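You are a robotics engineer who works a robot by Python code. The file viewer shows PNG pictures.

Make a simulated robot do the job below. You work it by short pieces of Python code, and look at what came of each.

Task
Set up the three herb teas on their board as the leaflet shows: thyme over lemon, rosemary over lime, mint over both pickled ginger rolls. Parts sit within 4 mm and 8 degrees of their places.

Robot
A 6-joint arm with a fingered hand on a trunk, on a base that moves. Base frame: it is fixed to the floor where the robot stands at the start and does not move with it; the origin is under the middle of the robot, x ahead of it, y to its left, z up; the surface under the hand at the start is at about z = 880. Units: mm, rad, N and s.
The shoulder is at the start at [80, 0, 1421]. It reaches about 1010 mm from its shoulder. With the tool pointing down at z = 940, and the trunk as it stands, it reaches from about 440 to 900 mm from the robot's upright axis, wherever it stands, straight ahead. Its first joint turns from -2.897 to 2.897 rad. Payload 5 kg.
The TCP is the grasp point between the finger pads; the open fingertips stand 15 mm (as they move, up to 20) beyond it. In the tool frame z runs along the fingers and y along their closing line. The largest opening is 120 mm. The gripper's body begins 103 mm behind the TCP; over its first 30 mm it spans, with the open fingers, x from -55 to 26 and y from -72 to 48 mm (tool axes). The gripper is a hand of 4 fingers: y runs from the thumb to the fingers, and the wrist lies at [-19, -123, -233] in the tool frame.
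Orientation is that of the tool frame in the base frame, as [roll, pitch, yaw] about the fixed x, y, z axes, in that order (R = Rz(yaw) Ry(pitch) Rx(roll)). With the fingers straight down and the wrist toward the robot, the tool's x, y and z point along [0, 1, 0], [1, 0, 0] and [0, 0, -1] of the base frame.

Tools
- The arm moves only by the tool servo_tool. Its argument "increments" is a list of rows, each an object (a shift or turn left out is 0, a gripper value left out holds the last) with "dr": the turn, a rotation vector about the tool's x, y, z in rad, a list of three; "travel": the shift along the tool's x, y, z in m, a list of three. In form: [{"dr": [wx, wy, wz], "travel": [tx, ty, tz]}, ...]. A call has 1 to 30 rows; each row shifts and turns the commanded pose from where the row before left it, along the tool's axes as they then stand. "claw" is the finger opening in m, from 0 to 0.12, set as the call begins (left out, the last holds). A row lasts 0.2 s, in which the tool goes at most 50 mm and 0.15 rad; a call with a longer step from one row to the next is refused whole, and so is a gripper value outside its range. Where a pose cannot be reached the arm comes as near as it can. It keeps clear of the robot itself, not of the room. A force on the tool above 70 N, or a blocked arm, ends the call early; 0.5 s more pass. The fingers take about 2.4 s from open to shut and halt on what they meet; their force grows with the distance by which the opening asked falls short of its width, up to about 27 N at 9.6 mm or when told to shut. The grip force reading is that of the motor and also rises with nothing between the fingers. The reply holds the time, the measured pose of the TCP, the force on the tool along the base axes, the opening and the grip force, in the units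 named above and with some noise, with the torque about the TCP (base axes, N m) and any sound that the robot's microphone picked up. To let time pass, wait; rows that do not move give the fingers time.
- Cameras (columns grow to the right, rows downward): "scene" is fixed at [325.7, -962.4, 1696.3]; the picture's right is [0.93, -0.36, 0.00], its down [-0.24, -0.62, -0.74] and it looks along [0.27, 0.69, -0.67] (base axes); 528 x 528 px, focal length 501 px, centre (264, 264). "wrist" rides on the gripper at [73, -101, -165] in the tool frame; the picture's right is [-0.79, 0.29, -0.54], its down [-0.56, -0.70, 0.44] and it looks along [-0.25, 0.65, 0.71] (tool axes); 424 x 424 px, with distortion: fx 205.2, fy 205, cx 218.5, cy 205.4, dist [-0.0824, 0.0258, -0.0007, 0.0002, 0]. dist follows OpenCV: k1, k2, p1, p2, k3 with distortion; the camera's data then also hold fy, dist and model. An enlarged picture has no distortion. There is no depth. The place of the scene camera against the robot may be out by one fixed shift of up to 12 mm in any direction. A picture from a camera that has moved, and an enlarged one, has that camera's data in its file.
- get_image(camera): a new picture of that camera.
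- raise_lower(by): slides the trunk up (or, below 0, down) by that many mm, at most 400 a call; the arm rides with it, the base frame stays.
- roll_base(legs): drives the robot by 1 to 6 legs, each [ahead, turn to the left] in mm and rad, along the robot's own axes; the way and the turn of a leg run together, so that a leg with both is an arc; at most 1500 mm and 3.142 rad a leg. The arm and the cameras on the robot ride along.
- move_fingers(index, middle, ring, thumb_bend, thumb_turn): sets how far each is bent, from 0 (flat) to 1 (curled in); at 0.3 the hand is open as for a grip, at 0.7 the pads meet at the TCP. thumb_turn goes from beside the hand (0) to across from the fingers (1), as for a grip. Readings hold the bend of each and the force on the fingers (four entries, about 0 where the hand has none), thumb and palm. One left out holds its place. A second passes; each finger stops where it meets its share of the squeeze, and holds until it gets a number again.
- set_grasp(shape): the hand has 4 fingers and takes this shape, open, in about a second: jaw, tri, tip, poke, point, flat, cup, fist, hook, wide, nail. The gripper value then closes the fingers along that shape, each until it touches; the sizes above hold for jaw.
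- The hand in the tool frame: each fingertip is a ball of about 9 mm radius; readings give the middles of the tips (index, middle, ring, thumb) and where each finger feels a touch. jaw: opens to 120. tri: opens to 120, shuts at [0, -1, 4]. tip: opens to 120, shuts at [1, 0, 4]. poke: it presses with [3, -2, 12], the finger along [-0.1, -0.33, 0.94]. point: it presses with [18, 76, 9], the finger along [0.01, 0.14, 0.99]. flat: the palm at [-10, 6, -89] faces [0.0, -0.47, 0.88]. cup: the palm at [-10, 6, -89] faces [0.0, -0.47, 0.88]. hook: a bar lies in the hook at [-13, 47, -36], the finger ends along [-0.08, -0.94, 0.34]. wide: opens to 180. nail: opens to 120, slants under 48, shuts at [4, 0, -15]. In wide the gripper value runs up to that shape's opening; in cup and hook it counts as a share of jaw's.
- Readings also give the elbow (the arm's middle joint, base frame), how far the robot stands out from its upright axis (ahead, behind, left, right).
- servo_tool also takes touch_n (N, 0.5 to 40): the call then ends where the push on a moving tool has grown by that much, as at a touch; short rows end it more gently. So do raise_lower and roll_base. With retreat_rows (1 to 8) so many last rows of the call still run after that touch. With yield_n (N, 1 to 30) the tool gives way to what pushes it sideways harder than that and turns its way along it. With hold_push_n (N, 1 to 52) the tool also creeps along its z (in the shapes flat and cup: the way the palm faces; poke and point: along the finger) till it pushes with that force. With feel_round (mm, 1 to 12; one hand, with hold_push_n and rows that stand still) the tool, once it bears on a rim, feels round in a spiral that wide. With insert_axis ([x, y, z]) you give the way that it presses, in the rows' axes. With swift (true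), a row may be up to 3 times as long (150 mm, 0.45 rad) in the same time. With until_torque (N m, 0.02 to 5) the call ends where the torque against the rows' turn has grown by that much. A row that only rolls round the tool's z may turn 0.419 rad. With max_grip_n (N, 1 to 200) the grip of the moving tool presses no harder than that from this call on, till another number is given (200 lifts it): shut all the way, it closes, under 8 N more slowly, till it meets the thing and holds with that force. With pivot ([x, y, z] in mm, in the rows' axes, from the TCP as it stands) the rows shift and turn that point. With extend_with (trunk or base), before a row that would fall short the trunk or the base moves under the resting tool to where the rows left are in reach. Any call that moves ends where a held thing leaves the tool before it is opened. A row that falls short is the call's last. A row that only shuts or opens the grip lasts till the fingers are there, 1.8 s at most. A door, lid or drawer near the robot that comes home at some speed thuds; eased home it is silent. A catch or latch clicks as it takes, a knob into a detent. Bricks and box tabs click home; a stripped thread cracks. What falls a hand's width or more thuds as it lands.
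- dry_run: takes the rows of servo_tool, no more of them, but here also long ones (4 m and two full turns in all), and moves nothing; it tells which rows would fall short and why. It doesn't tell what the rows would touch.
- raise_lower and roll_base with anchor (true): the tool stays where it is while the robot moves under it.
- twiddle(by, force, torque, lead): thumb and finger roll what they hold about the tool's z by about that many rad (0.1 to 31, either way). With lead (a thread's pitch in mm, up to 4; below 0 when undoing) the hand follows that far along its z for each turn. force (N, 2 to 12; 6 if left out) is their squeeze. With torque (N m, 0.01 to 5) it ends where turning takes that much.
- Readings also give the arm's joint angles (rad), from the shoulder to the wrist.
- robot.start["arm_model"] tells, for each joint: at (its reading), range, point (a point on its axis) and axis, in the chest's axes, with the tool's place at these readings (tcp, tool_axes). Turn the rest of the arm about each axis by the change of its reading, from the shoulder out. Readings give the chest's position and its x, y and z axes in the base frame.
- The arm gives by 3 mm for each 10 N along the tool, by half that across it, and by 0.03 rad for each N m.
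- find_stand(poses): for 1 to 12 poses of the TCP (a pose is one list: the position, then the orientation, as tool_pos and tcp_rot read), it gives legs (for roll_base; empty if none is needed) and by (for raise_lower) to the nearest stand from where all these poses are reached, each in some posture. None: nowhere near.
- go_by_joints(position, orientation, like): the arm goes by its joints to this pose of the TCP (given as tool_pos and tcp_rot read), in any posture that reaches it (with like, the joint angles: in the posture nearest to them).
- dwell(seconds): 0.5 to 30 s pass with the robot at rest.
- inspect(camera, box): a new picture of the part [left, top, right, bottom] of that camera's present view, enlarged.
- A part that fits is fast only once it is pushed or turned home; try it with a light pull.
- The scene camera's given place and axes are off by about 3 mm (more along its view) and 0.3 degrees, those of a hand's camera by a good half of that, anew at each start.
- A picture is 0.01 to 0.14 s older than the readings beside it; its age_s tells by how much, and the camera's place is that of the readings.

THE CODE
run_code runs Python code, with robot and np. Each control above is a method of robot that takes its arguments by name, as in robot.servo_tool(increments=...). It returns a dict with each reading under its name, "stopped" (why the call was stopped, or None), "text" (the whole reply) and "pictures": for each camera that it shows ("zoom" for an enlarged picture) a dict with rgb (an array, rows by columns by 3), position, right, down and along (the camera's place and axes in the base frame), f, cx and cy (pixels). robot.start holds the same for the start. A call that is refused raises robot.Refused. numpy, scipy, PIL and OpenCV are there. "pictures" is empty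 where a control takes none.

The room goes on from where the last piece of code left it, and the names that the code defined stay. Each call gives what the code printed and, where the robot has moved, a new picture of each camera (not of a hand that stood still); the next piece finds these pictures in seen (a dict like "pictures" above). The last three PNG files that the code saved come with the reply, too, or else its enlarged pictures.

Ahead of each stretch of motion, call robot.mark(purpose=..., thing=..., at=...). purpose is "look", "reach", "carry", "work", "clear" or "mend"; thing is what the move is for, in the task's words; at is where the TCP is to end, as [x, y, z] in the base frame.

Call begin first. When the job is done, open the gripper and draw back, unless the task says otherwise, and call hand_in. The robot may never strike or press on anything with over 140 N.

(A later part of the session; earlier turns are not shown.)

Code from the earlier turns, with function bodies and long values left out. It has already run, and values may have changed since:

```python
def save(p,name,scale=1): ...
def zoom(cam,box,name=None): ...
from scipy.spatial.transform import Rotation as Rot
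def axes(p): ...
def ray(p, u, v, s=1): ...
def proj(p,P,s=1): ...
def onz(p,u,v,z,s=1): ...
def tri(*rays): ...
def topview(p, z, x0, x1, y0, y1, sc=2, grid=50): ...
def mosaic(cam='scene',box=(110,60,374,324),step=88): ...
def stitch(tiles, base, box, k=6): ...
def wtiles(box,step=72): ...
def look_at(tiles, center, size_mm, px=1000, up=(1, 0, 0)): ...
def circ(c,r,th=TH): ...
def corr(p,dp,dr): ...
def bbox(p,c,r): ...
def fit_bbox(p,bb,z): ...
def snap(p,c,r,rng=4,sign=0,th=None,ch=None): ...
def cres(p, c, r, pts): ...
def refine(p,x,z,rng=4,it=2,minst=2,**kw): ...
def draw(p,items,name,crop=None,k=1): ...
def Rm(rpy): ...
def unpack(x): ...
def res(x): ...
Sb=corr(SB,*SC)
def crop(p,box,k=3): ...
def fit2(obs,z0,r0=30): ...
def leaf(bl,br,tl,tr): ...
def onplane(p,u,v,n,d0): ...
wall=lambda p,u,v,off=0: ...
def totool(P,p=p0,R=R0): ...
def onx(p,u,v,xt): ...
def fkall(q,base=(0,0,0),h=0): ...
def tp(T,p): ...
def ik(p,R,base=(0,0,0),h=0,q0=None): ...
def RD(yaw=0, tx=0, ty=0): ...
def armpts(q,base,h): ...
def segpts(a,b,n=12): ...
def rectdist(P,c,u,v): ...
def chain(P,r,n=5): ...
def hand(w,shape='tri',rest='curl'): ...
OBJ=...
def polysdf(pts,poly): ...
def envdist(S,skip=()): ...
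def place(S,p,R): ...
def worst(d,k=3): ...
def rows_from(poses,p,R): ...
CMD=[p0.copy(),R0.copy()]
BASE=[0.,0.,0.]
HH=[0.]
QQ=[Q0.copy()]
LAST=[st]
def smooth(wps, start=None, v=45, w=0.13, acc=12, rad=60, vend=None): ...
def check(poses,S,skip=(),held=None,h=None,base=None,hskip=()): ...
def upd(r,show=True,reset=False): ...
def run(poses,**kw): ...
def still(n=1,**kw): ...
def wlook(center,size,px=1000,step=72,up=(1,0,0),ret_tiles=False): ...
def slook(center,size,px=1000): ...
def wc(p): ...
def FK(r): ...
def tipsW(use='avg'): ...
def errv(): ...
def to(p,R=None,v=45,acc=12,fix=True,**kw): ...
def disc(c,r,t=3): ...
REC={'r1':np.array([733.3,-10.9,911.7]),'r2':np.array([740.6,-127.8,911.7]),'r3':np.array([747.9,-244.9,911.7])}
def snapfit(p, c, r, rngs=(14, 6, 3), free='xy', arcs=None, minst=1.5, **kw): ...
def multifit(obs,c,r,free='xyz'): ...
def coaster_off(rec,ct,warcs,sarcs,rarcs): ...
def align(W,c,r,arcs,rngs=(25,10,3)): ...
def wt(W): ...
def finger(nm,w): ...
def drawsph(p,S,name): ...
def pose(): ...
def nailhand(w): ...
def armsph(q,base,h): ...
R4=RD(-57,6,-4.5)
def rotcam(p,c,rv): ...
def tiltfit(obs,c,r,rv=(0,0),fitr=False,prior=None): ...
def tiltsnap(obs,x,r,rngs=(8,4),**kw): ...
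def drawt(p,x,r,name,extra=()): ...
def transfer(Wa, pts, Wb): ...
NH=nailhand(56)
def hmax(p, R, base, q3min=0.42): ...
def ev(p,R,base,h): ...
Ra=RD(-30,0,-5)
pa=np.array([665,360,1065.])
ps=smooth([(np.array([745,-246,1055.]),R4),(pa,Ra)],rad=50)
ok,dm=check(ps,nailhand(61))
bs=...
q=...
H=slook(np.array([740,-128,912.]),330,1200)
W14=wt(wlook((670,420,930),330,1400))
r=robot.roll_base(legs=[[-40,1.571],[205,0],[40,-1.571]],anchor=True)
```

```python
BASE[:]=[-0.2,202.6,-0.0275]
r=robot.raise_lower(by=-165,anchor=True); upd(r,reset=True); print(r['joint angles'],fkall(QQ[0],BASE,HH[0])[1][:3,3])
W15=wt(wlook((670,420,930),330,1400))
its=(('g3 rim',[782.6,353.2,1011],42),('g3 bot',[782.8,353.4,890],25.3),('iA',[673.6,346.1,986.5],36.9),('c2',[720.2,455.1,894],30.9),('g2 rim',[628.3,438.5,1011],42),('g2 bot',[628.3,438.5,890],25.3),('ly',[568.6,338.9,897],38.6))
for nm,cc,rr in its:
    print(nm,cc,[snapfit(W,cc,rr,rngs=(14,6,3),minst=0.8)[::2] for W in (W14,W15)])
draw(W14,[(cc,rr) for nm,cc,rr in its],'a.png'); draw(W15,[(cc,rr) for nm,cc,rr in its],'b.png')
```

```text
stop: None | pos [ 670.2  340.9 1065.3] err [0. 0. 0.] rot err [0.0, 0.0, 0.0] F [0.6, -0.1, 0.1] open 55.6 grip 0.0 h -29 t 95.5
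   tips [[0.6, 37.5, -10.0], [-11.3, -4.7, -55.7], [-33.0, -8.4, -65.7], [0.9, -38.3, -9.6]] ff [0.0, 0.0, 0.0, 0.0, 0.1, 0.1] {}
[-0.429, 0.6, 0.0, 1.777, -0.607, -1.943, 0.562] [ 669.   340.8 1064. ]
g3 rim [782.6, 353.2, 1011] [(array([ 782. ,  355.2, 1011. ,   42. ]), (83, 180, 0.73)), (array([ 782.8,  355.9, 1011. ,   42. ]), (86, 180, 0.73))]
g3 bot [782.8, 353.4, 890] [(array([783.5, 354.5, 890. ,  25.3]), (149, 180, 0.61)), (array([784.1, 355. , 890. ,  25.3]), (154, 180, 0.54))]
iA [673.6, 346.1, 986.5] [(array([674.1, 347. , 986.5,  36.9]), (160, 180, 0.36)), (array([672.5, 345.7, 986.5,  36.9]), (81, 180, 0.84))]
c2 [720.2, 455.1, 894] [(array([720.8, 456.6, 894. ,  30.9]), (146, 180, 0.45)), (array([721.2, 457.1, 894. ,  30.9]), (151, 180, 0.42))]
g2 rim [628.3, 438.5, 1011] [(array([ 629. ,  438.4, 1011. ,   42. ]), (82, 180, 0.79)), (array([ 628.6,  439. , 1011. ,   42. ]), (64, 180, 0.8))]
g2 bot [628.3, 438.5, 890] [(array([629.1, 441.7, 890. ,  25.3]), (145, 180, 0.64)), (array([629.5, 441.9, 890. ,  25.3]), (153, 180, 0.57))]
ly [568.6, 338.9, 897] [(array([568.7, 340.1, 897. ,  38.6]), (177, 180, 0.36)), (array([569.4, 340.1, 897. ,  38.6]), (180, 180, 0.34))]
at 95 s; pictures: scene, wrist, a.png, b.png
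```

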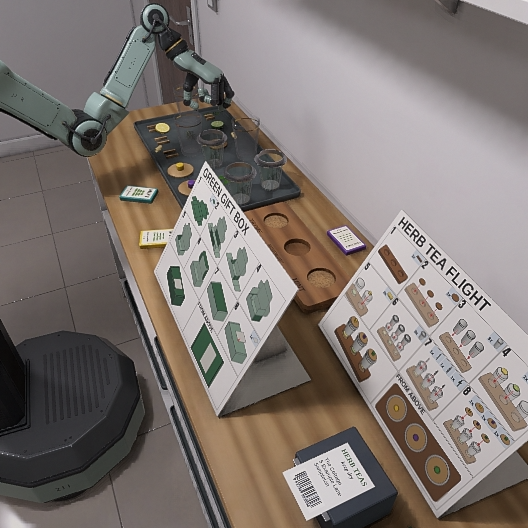

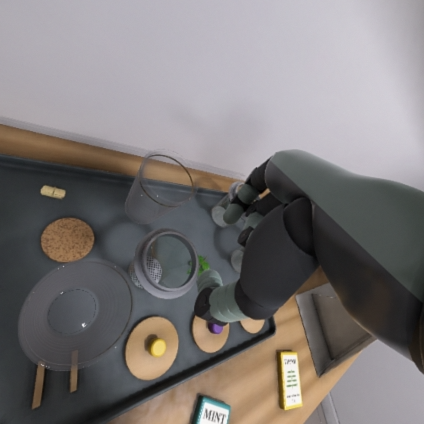

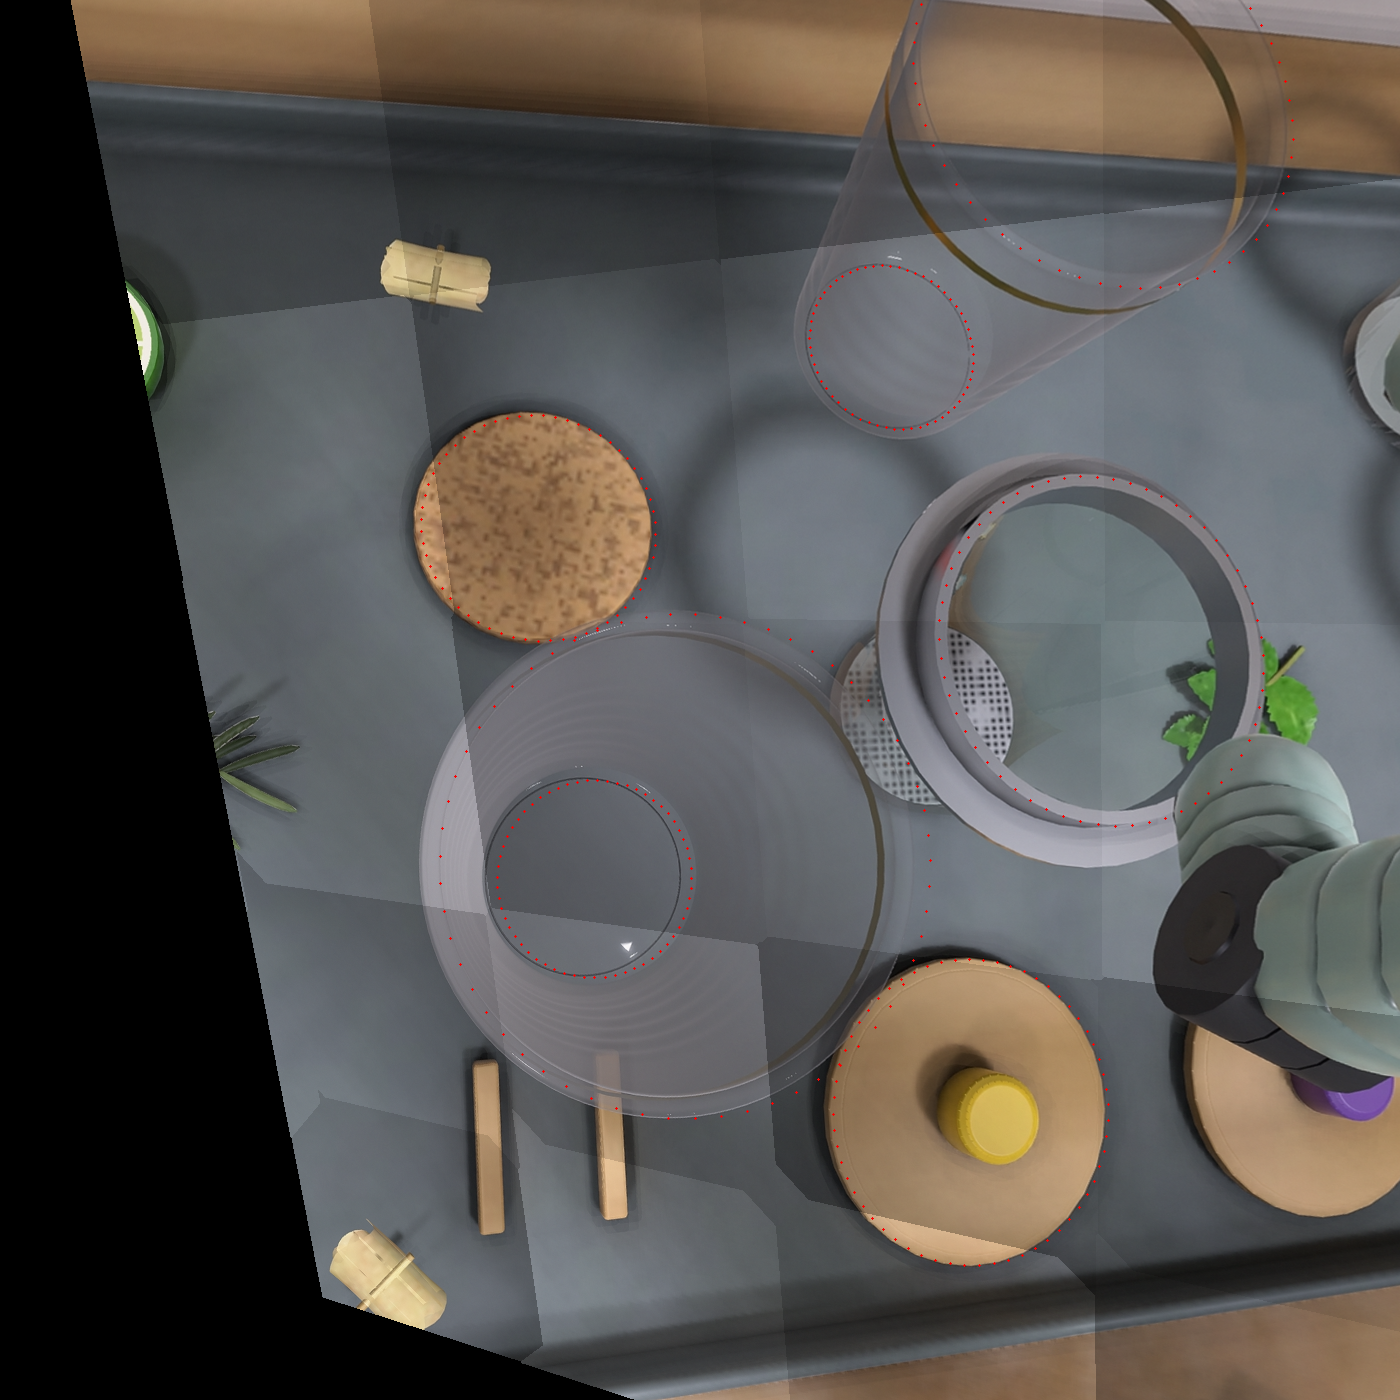

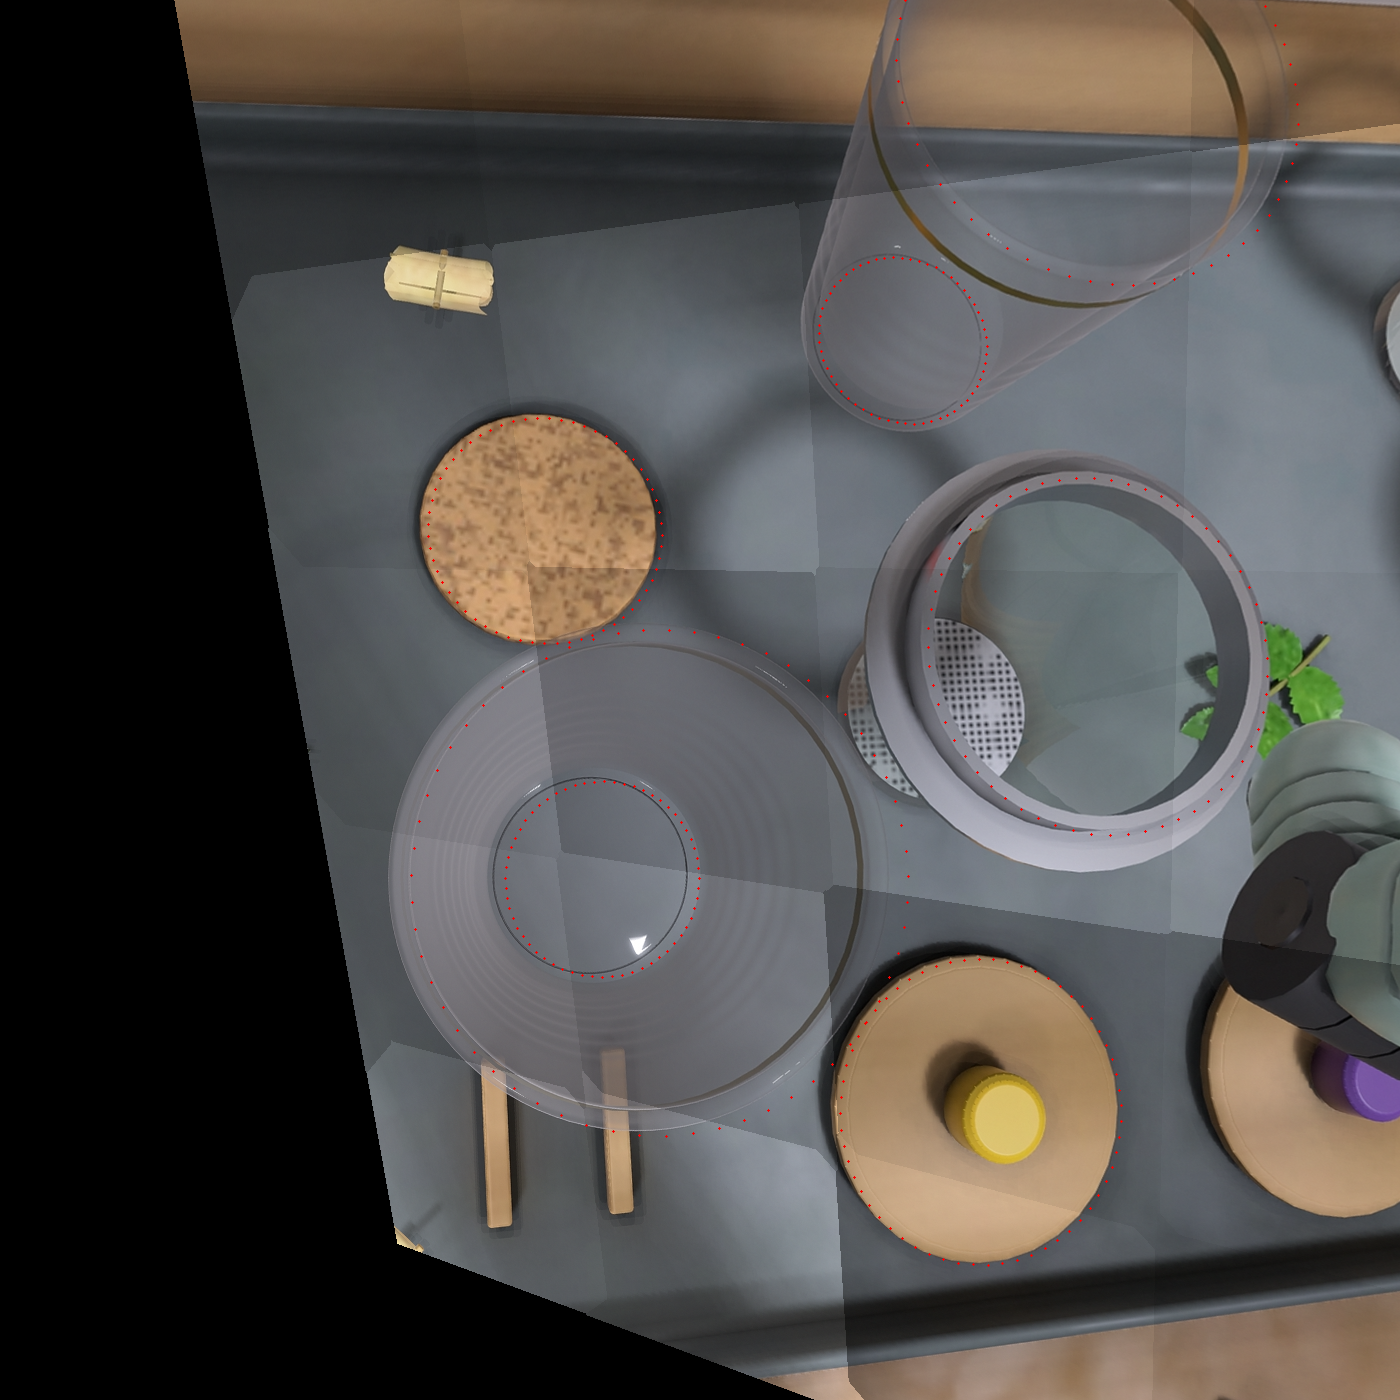

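```python
OBJ['g2'][1:3]=[629.3,441.8]; OBJ['g3'][1:3]=[783.5,354.5]; OBJ['iA'][1:3]=[674.1,346.8]; OBJ['g1'][1:3]=[677.4,649.6]
c=np.array([721,456.7,887.])
for yaw,ty in ((-50,-12),(-53,-12),(-53,-13),(-47,-13),(-55,-11)):
    R=RD(yaw,-0.3,ty); pg=c-R@np.array([0.8,-0.5,1.5]); d={}
    for dz in (0,12,25,45,70,100):
        e=envdist(place(NH,pg+[0,0,dz],R)); d={k:min(v,d.get(k,1e9)) for k,v in e.items()}
    print(yaw,ty,worst(d),ev(pg,R,BASE,HH[0]))
R5=RD(-50,-0.3,-12); pg=c-R5@np.array([0.8,-0.5,1.5])
ps=smooth([(pg+[0,0,165],R5),(pg+[0,0,22],R5)],v=35,acc=8,rad=30); ok,dm=check(ps,NH)
if ok and dm>6: r=run(ps)
Wn=wt(wlook(CMD[0]-[0,0,10],150,1000))
v,_,q=snapfit(Wn,[c[0],c[1],892.5],30.9,rngs=(25,10,3),arcs=[(-120,100)]); print(v,q,totool(v[:3],*pose()))
draw(Wn,[(t,0) for t in tipsW()]+[(v[:3],30.9)],'a.png')
H=slook(CMD[0]+[0,20,70],300); drawsph(H,place(NH,*pose()),'b.png')
```

```text
-50 -12 [('g2', 9.9), ('g1', 14.7), ('g3', 16.0)] 0.50/-1.57/119
-53 -12 [('g2', 11.4), ('g3', 13.7), ('g1', 19.6)] 0.35/-1.54/116
-53 -13 [('g2', 13.6), ('g3', 14.1), ('g1', 19.1)] X
-47 -13 [('g1', 9.4), ('g2', 10.5), ('g3', 17.9)] 0.54/-1.57/117
-55 -11 [('g2', 10.0), ('g3', 12.0), ('iA', 23.8)] 0.34/-1.55/113
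rows 12 ikerr 0.0 q3min 0.62 q5max 1.96 dq 0.24 [('g3', 15.6), ('g2', 17.9), ('iA', 25.6), ('g1', 33.8)]
stop: None | pos [720.3 457.  910.3] err [-0.7  1.  -0.3] rot err [0.17, -0.04, 0.09] F [-0.9, -0.4, -0.5] open 55.6 grip 0.0 h -29 t 98.3
   tips [[0.6, 37.5, -10.0], [-11.3, -4.7, -55.7], [-33.0, -8.4, -65.7], [0.9, -38.3, -9.6]] ff [0.1, 0.1, 0.0, 0.1, 0.0, 0.1] {"joints allow a turn about the tool's z of": [0.0, -2.269]}
[720.5 458.  892.5  30.9] (118, 147, 0.45) [ 4.4 -0.7 17.3]
at 98 s; pictures: scene, wrist, a.png, b.png
```

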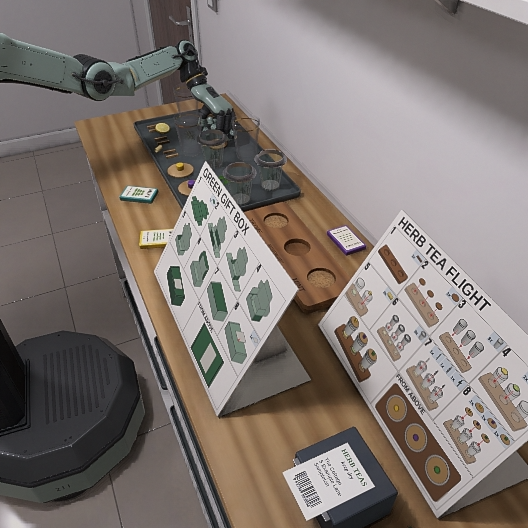

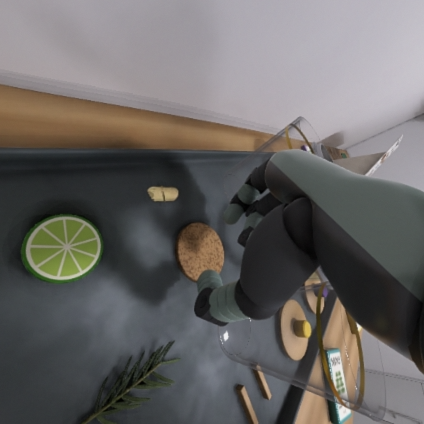

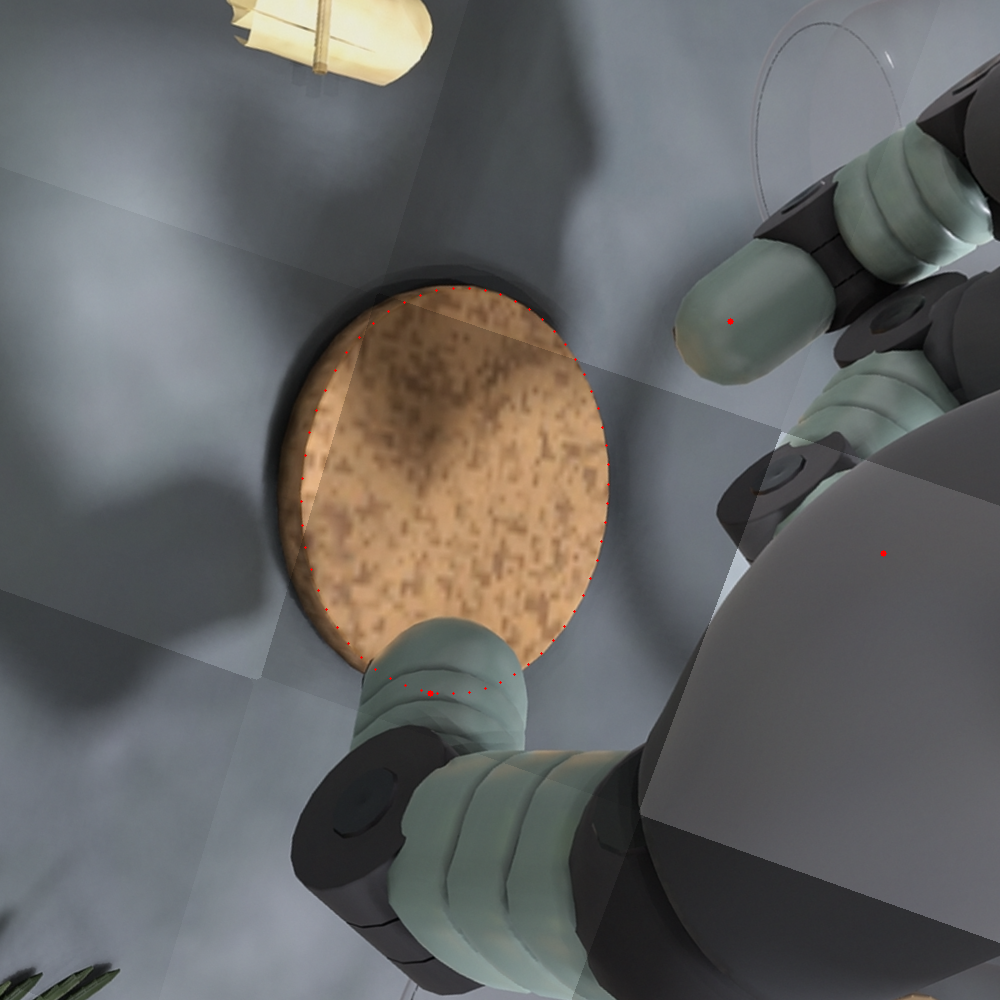

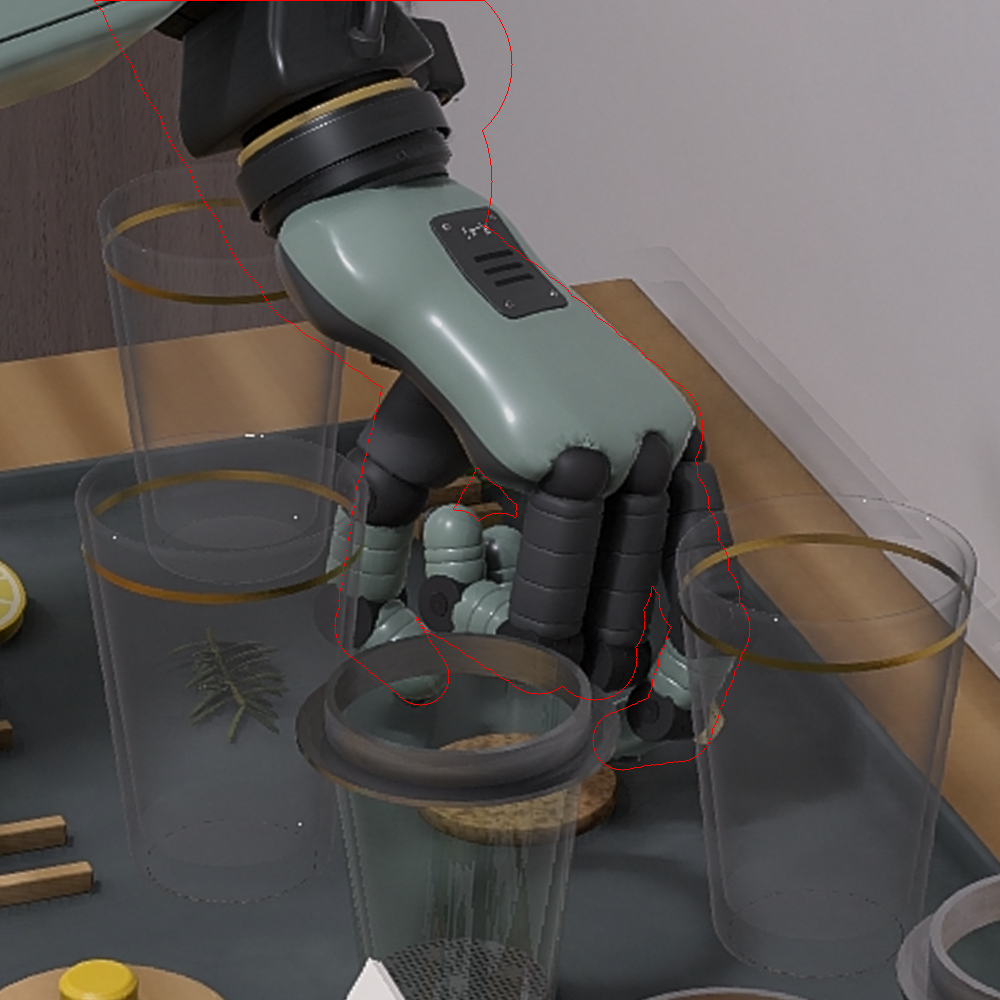

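```python
W16=wt(wlook((740,530,895),200,1200))
pc=CMD[0].copy()
r=run([(pc-[0,0,d],R5) for d in (5,10,14,17,19,21,23,25,27,29)],touch_n=3)
if r['stopped']:
    r=still(3,hold_push_n=4); upd(r,show=False,reset=True)
Wn=wt(wlook(CMD[0],110,1000)); draw(Wn,[(t,0) for t in tipsW()],'a.png')
v,_,q=snapfit(Wn,[c[0],c[1],892.5],30.9,rngs=(25,10,3),arcs=[(-120,100)]); print(v,q,totool(v[:3],*pose()))
```

```text
stop: stopped in row 8: the force on the tool changed by as much as was asked; the commanded pose now lies on the row's line, as far along as the tool got | pos [720.3 455.8 890.1] err [0. 0. 0.] rot err [0.0, 0.0, 0.0] F [0.8, 0.2, 1.9] open 55.9 grip 0.1 h -28 t 100.5
   tips [[1.1, 37.3, -8.0], [-11.3, -4.7, -55.7], [-33.0, -8.4, -65.7], [0.9, -38.3, -9.6]] ff [1.6, 0.1, 0.0, 0.0, 0.1, 0.1] {'touch': [[5.3, 34.1, 1.9], None, None, None], "joints allow a turn about the tool's z of": [0.0, -2.269], 'stopped in row 8': "the force on the tool changed by as much as was asked; the commanded pose now lies on the row's line, as far along as the tool got"}
stop: None | pos [719.3 455.8 888.8] err [-1.   0.  -1.3] rot err [0.0, 0.0, 0.0] F [-0.9, 1.4, 3.7] open 55.7 grip 0.1 h -28 t 101.2
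   tips [[1.8, 37.0, -8.9], [-11.3, -4.7, -55.7], [-33.0, -8.4, -65.7], [0.9, -38.3, -9.6]] ff [1.9, 0.0, 0.1, 0.0, 1.5, 0.0] {'mean force': [0.02, 0.63, 2.52], 'touch': [[4.9, 34.4, 1.5], None, None, [7.5, -34.2, 0.4]], "joints allow a turn about the tool's z of": [0.0, -2.269]}
[720.8 456.1 892.5  30.9] (109, 147, 0.6) [ 0.6  0.7 -3.9]
at 101 s; pictures: scene, wrist, a.png
```

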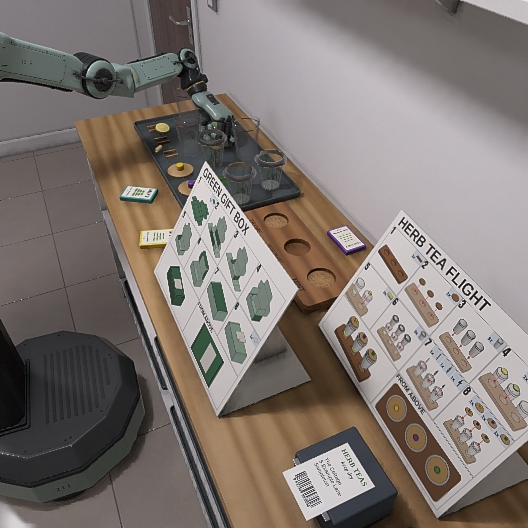

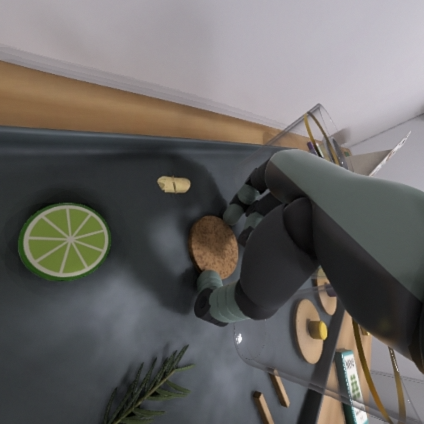

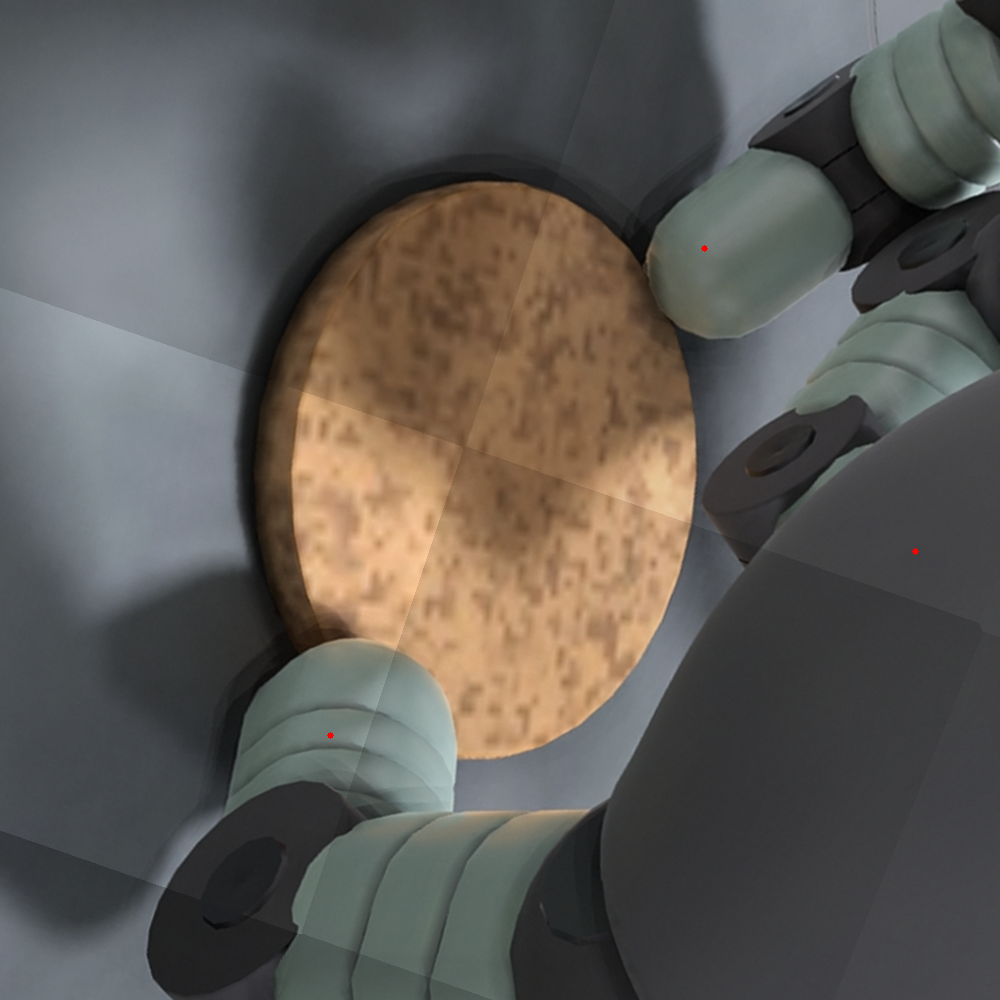

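```python
r=still(4,claw=0.052,hold_push_n=4,max_grip_n=6); upd(r,show=False,reset=True)
robot.mark(purpose='carry',thing='cork coaster',at=[741,-128,916])
pc=CMD[0].copy(); Rc=CMD[1].copy()
r=run([(pc+[0,0,d],Rc) for d in (0,0,0.4,0.8,1.2,1.8,2.5,3.5,5,7,9)],claw=0.047,max_grip_n=10)
Wn=wt(wlook(CMD[0],110,1000)); draw(Wn,[(t,0) for t in tipsW()],'a.png')
```

```text
stop: None | pos [721.  454.1 888.4] err [ 1.7 -1.7 -0.4] rot err [0.0, 0.0, 0.0] F [-0.8, 0.8, 4.6] open 54.3 grip 5.0 h -28 t 102.7
   tips [[0.8, 33.9, -10.4], [-10.9, -3.8, -66.0], [-32.5, -7.2, -74.0], [0.9, -35.6, -10.7]] ff [3.6, 0.0, 0.0, 0.1, 4.2, 0.0] {'mean force': [-0.07, 0.42, 3.95], 'touch': [[2.2, 30.0, -4.3], None, None, [1.0, -30.8, -2.3]], "joints allow a turn about the tool's z of": [0.0, -2.269]}
stop: None | pos [717.7 454.2 894.4] err [-3.3  0.1 -3. ] rot err [0.01, 0.16, 0.03] F [0.0, 0.6, 0.7] open 53.7 grip 9.6 h -28 t 105.3
   tips [[1.9, 33.5, -9.6], [-11.2, -3.1, -68.2], [-33.0, -5.1, -77.0], [2.1, -36.2, -11.2]] ff [7.2, 0.0, 0.0, 0.0, 7.2, 0.1] {'touch': [[-2.0, 29.7, -2.2], None, None, [1.1, -31.2, 0.5]], "joints allow a turn about the tool's z of": [0.0, -2.269]}
at 105 s; pictures: scene, wrist, a.png
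```

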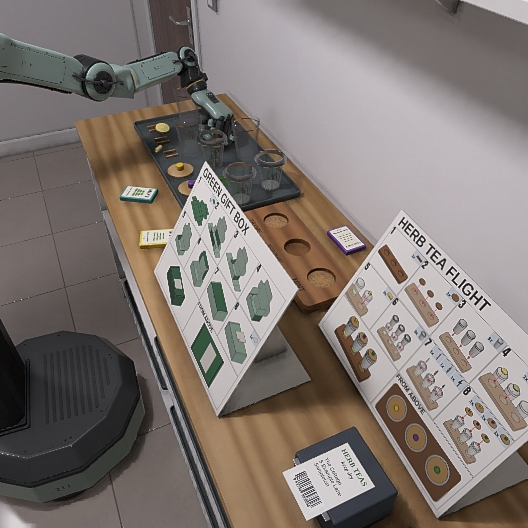

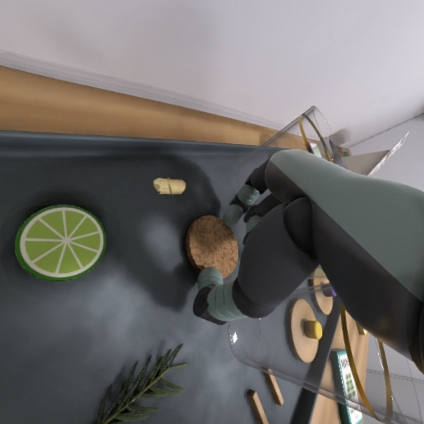

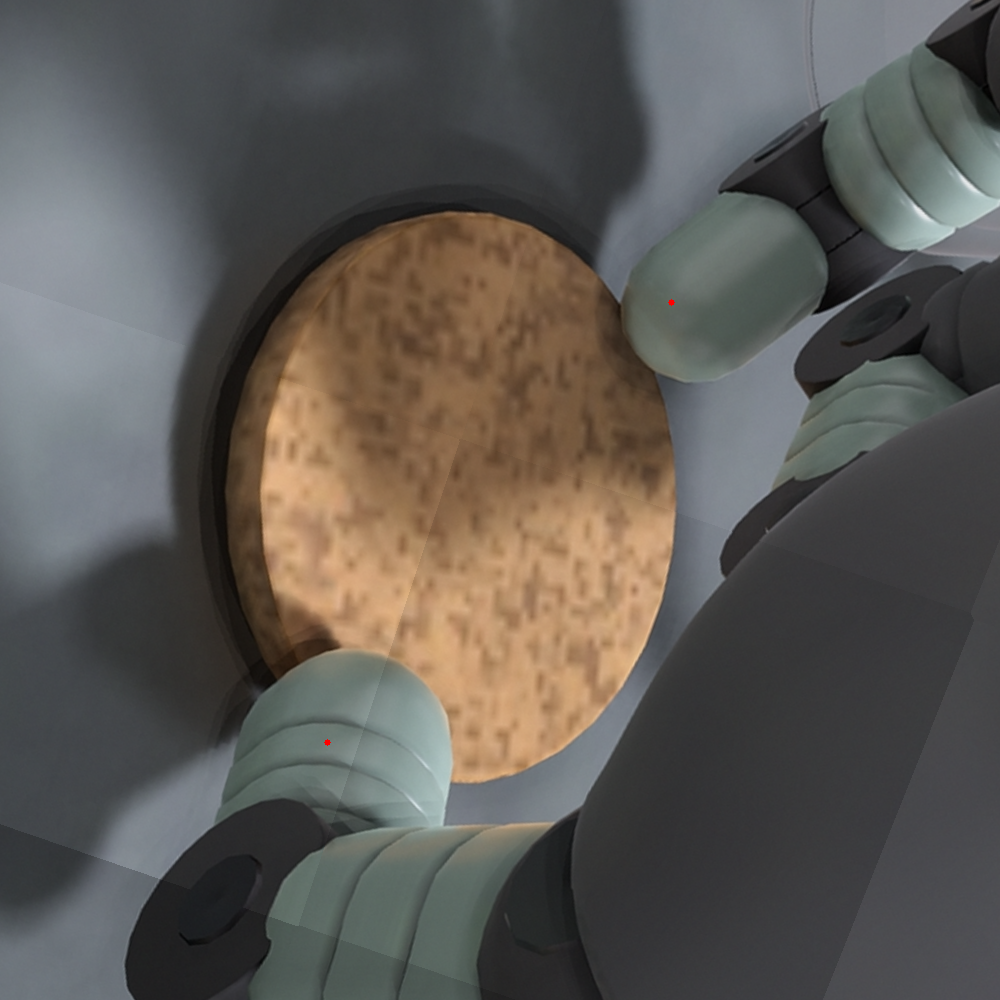

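```python
p,R=pose()
pw=[(470,212),(540,230),(590,272),(665,405),(675,500),(665,590),(630,680),(590,735),(530,770),(470,782),(262,490),(268,580),(268,410),(300,325),(350,260),(410,222)]
x,e=tiltfit([(Wn,pw)],p+[0,0,5],30.9,(0,0),prior=(p+R@np.array([1,-0.5,-5]),np.array([3,3,0.5]))); print(x[:3],np.degrees(x[3:]),e,totool(x[:3],p,R))
nt=R.T@Rot.from_rotvec([x[3],x[4],0]).apply([0,0,1]); print('normal in tool',nt.round(3).tolist(),np.degrees(np.arcsin(nt[:2])))
for yaw in (-60,-65,-70,-75):
    for ty in (-10,-6):
        print(yaw,ty,ev([740,-128,916],RD(yaw,0,ty),BASE,HH[0]),ev([740,-128,918],RD(yaw,3,ty),BASE,HH[0]))
```

```text
[720.3 457.3 899.7] [-1.6  3.6] 1.26 [ 2.8 -0.7 -6. ]
normal in tool [-0.141, 0.022, -0.99] [-8.1  1.3]
-60 -10 0.97/-1.35/37 0.93/-1.37/29
-60 -6 1.04/-1.33/28 1.00/-1.36/20
-65 -10 0.91/-1.37/42 0.87/-1.39/33
-65 -6 1.00/-1.36/34 0.96/-1.38/25
-70 -10 0.84/-1.40/45 0.80/-1.41/37
-70 -6 0.94/-1.39/38 0.90/-1.41/30
-75 -10 0.76/-1.42/48 0.72/-1.43/40
-75 -6 0.87/-1.41/42 0.84/-1.43/33
at 105 s; pictures: none, as the robot has not moved
```

```python
R6=RD(-65,-1,-8); ct=np.array([2.4,-0.7,-3.4])
pg=REC['r2']+[0,0,8]-R6@ct
HC=disc([2.4,-0.7,-3],31)
wps=[(np.array([723,457,1050.]),R5),(np.array([pg[0],pg[1]+10,1045]),R6),(pg+[0,0,16],R6)]
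ps=smooth(wps,acc=8,rad=35); ok,dm=check(ps,NH,held=HC)
if ok and dm>6: r=run(ps)
W17=align(wt(wlook(REC['r2']+[0,0,15],150,1000)),REC['r2'],32.4,[(10,150)],rngs=(20,8,3)); H=slook(REC['r2']+[0,0,15],140)
p,R=pose(); n_=R@nt; x=np.r_[p+R@np.array([2.8,-0.7,-6]),-n_[1],n_[0]]
drawt(W17,x,30.9,'a.png',[(REC['r2'],32.4)]); drawt(H,x,30.9,'b.png',[(REC['r2'],32.4)]); print(x)
```

```text
rows 25 ikerr 0.0 q3min 0.61 q5max 1.96 dq 0.11 [('g3', 14.8), ('g2', 17.0), ('held-g2', 24.2), ('iA', 25.1)]
stop: stopped in row 24: the held thing left the tool; the commanded pose is now the measured one | pos [ 735.1 -125.3  958.4] err [0. 0. 0.] rot err [0.0, 0.0, 0.0] F [-0.6, 0.0, 0.3] open 47.7 grip 0.1 h -28 t 110.5
   tips [[3.1, 32.4, -15.0], [-11.4, -5.5, -54.8], [-33.6, -8.1, -64.9], [3.3, -33.5, -15.3]] ff [0.0, 0.0, 0.1, 0.0, 0.0, 0.0] {"joints allow a turn about the tool's z of": [0.524, -1.745], 'stopped in row 24': 'the held thing left the tool; the commanded pose is now the measured one'}
align [-0.2 -1.1  0. ] (72, 94, 0.47)
[ 738.1 -123.   963.9    0.     0. ]
at 110 s; pictures: scene, wrist, a.png, b.png
```

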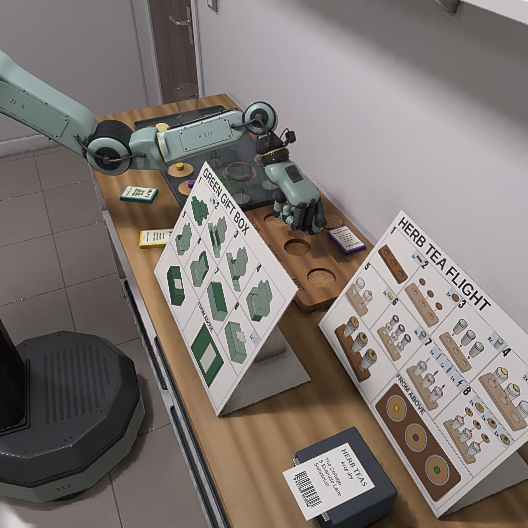

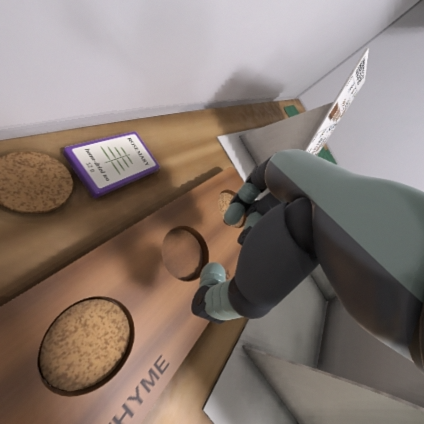

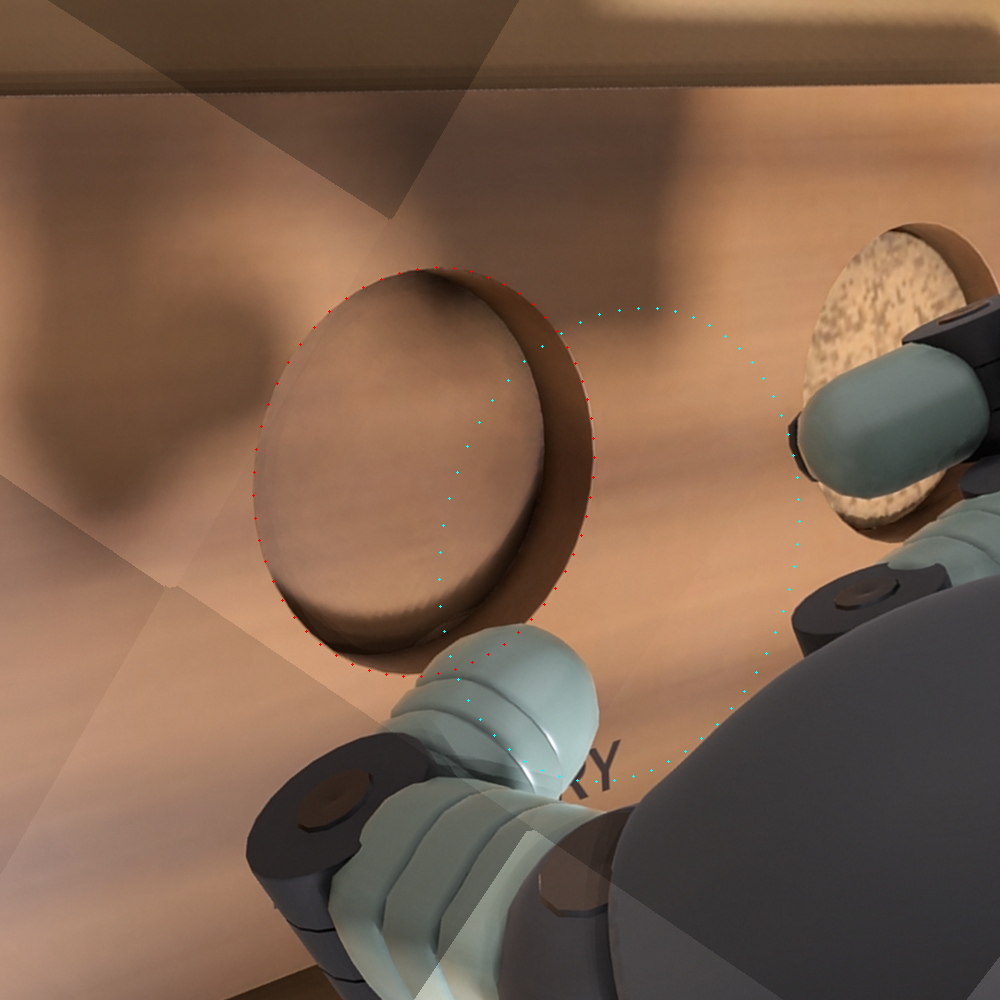

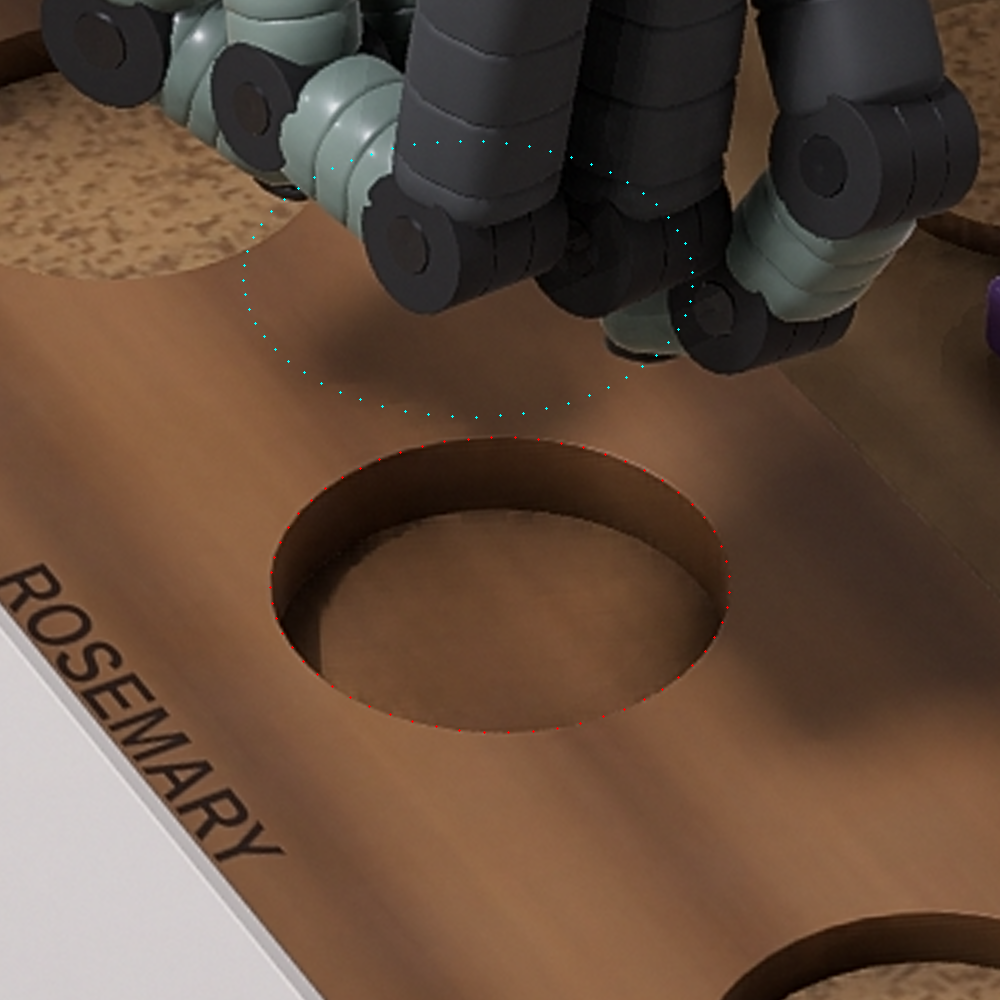

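```python
print(LAST[0]['text'][-400:])
W18=wt(wlook((860,-40,885),240,1200)); save(W18,'a.png')
H=slook(np.array([860,-50,885.]),240,1200); save(H,'b.png')
save(look_at([Sb],np.array([860,-50,885.]),240,1200,up=(0,0,1)),'c.png')
```

```text
llow a turn about the tool's z of: [0.524, -1.745]
trunk travel left (down, up): [-673.0, 167.0]
robot x, y, heading: [-0.8, 204.3, -0.028]
stands out: [803.0, 296.0, 338.0, 378.0]
chest position: [0.0, 201.7, 1393.8]
chest axes: [[0.9996, -0.0271, 0.0003], [0.0271, 0.9996, -0.0002], [-0.0003, 0.0002, 1.0]]
stopped in row 24: the held thing left the tool; the commanded pose is now the measured one
at 110 s; pictures: a.png, b.png, c.png
```

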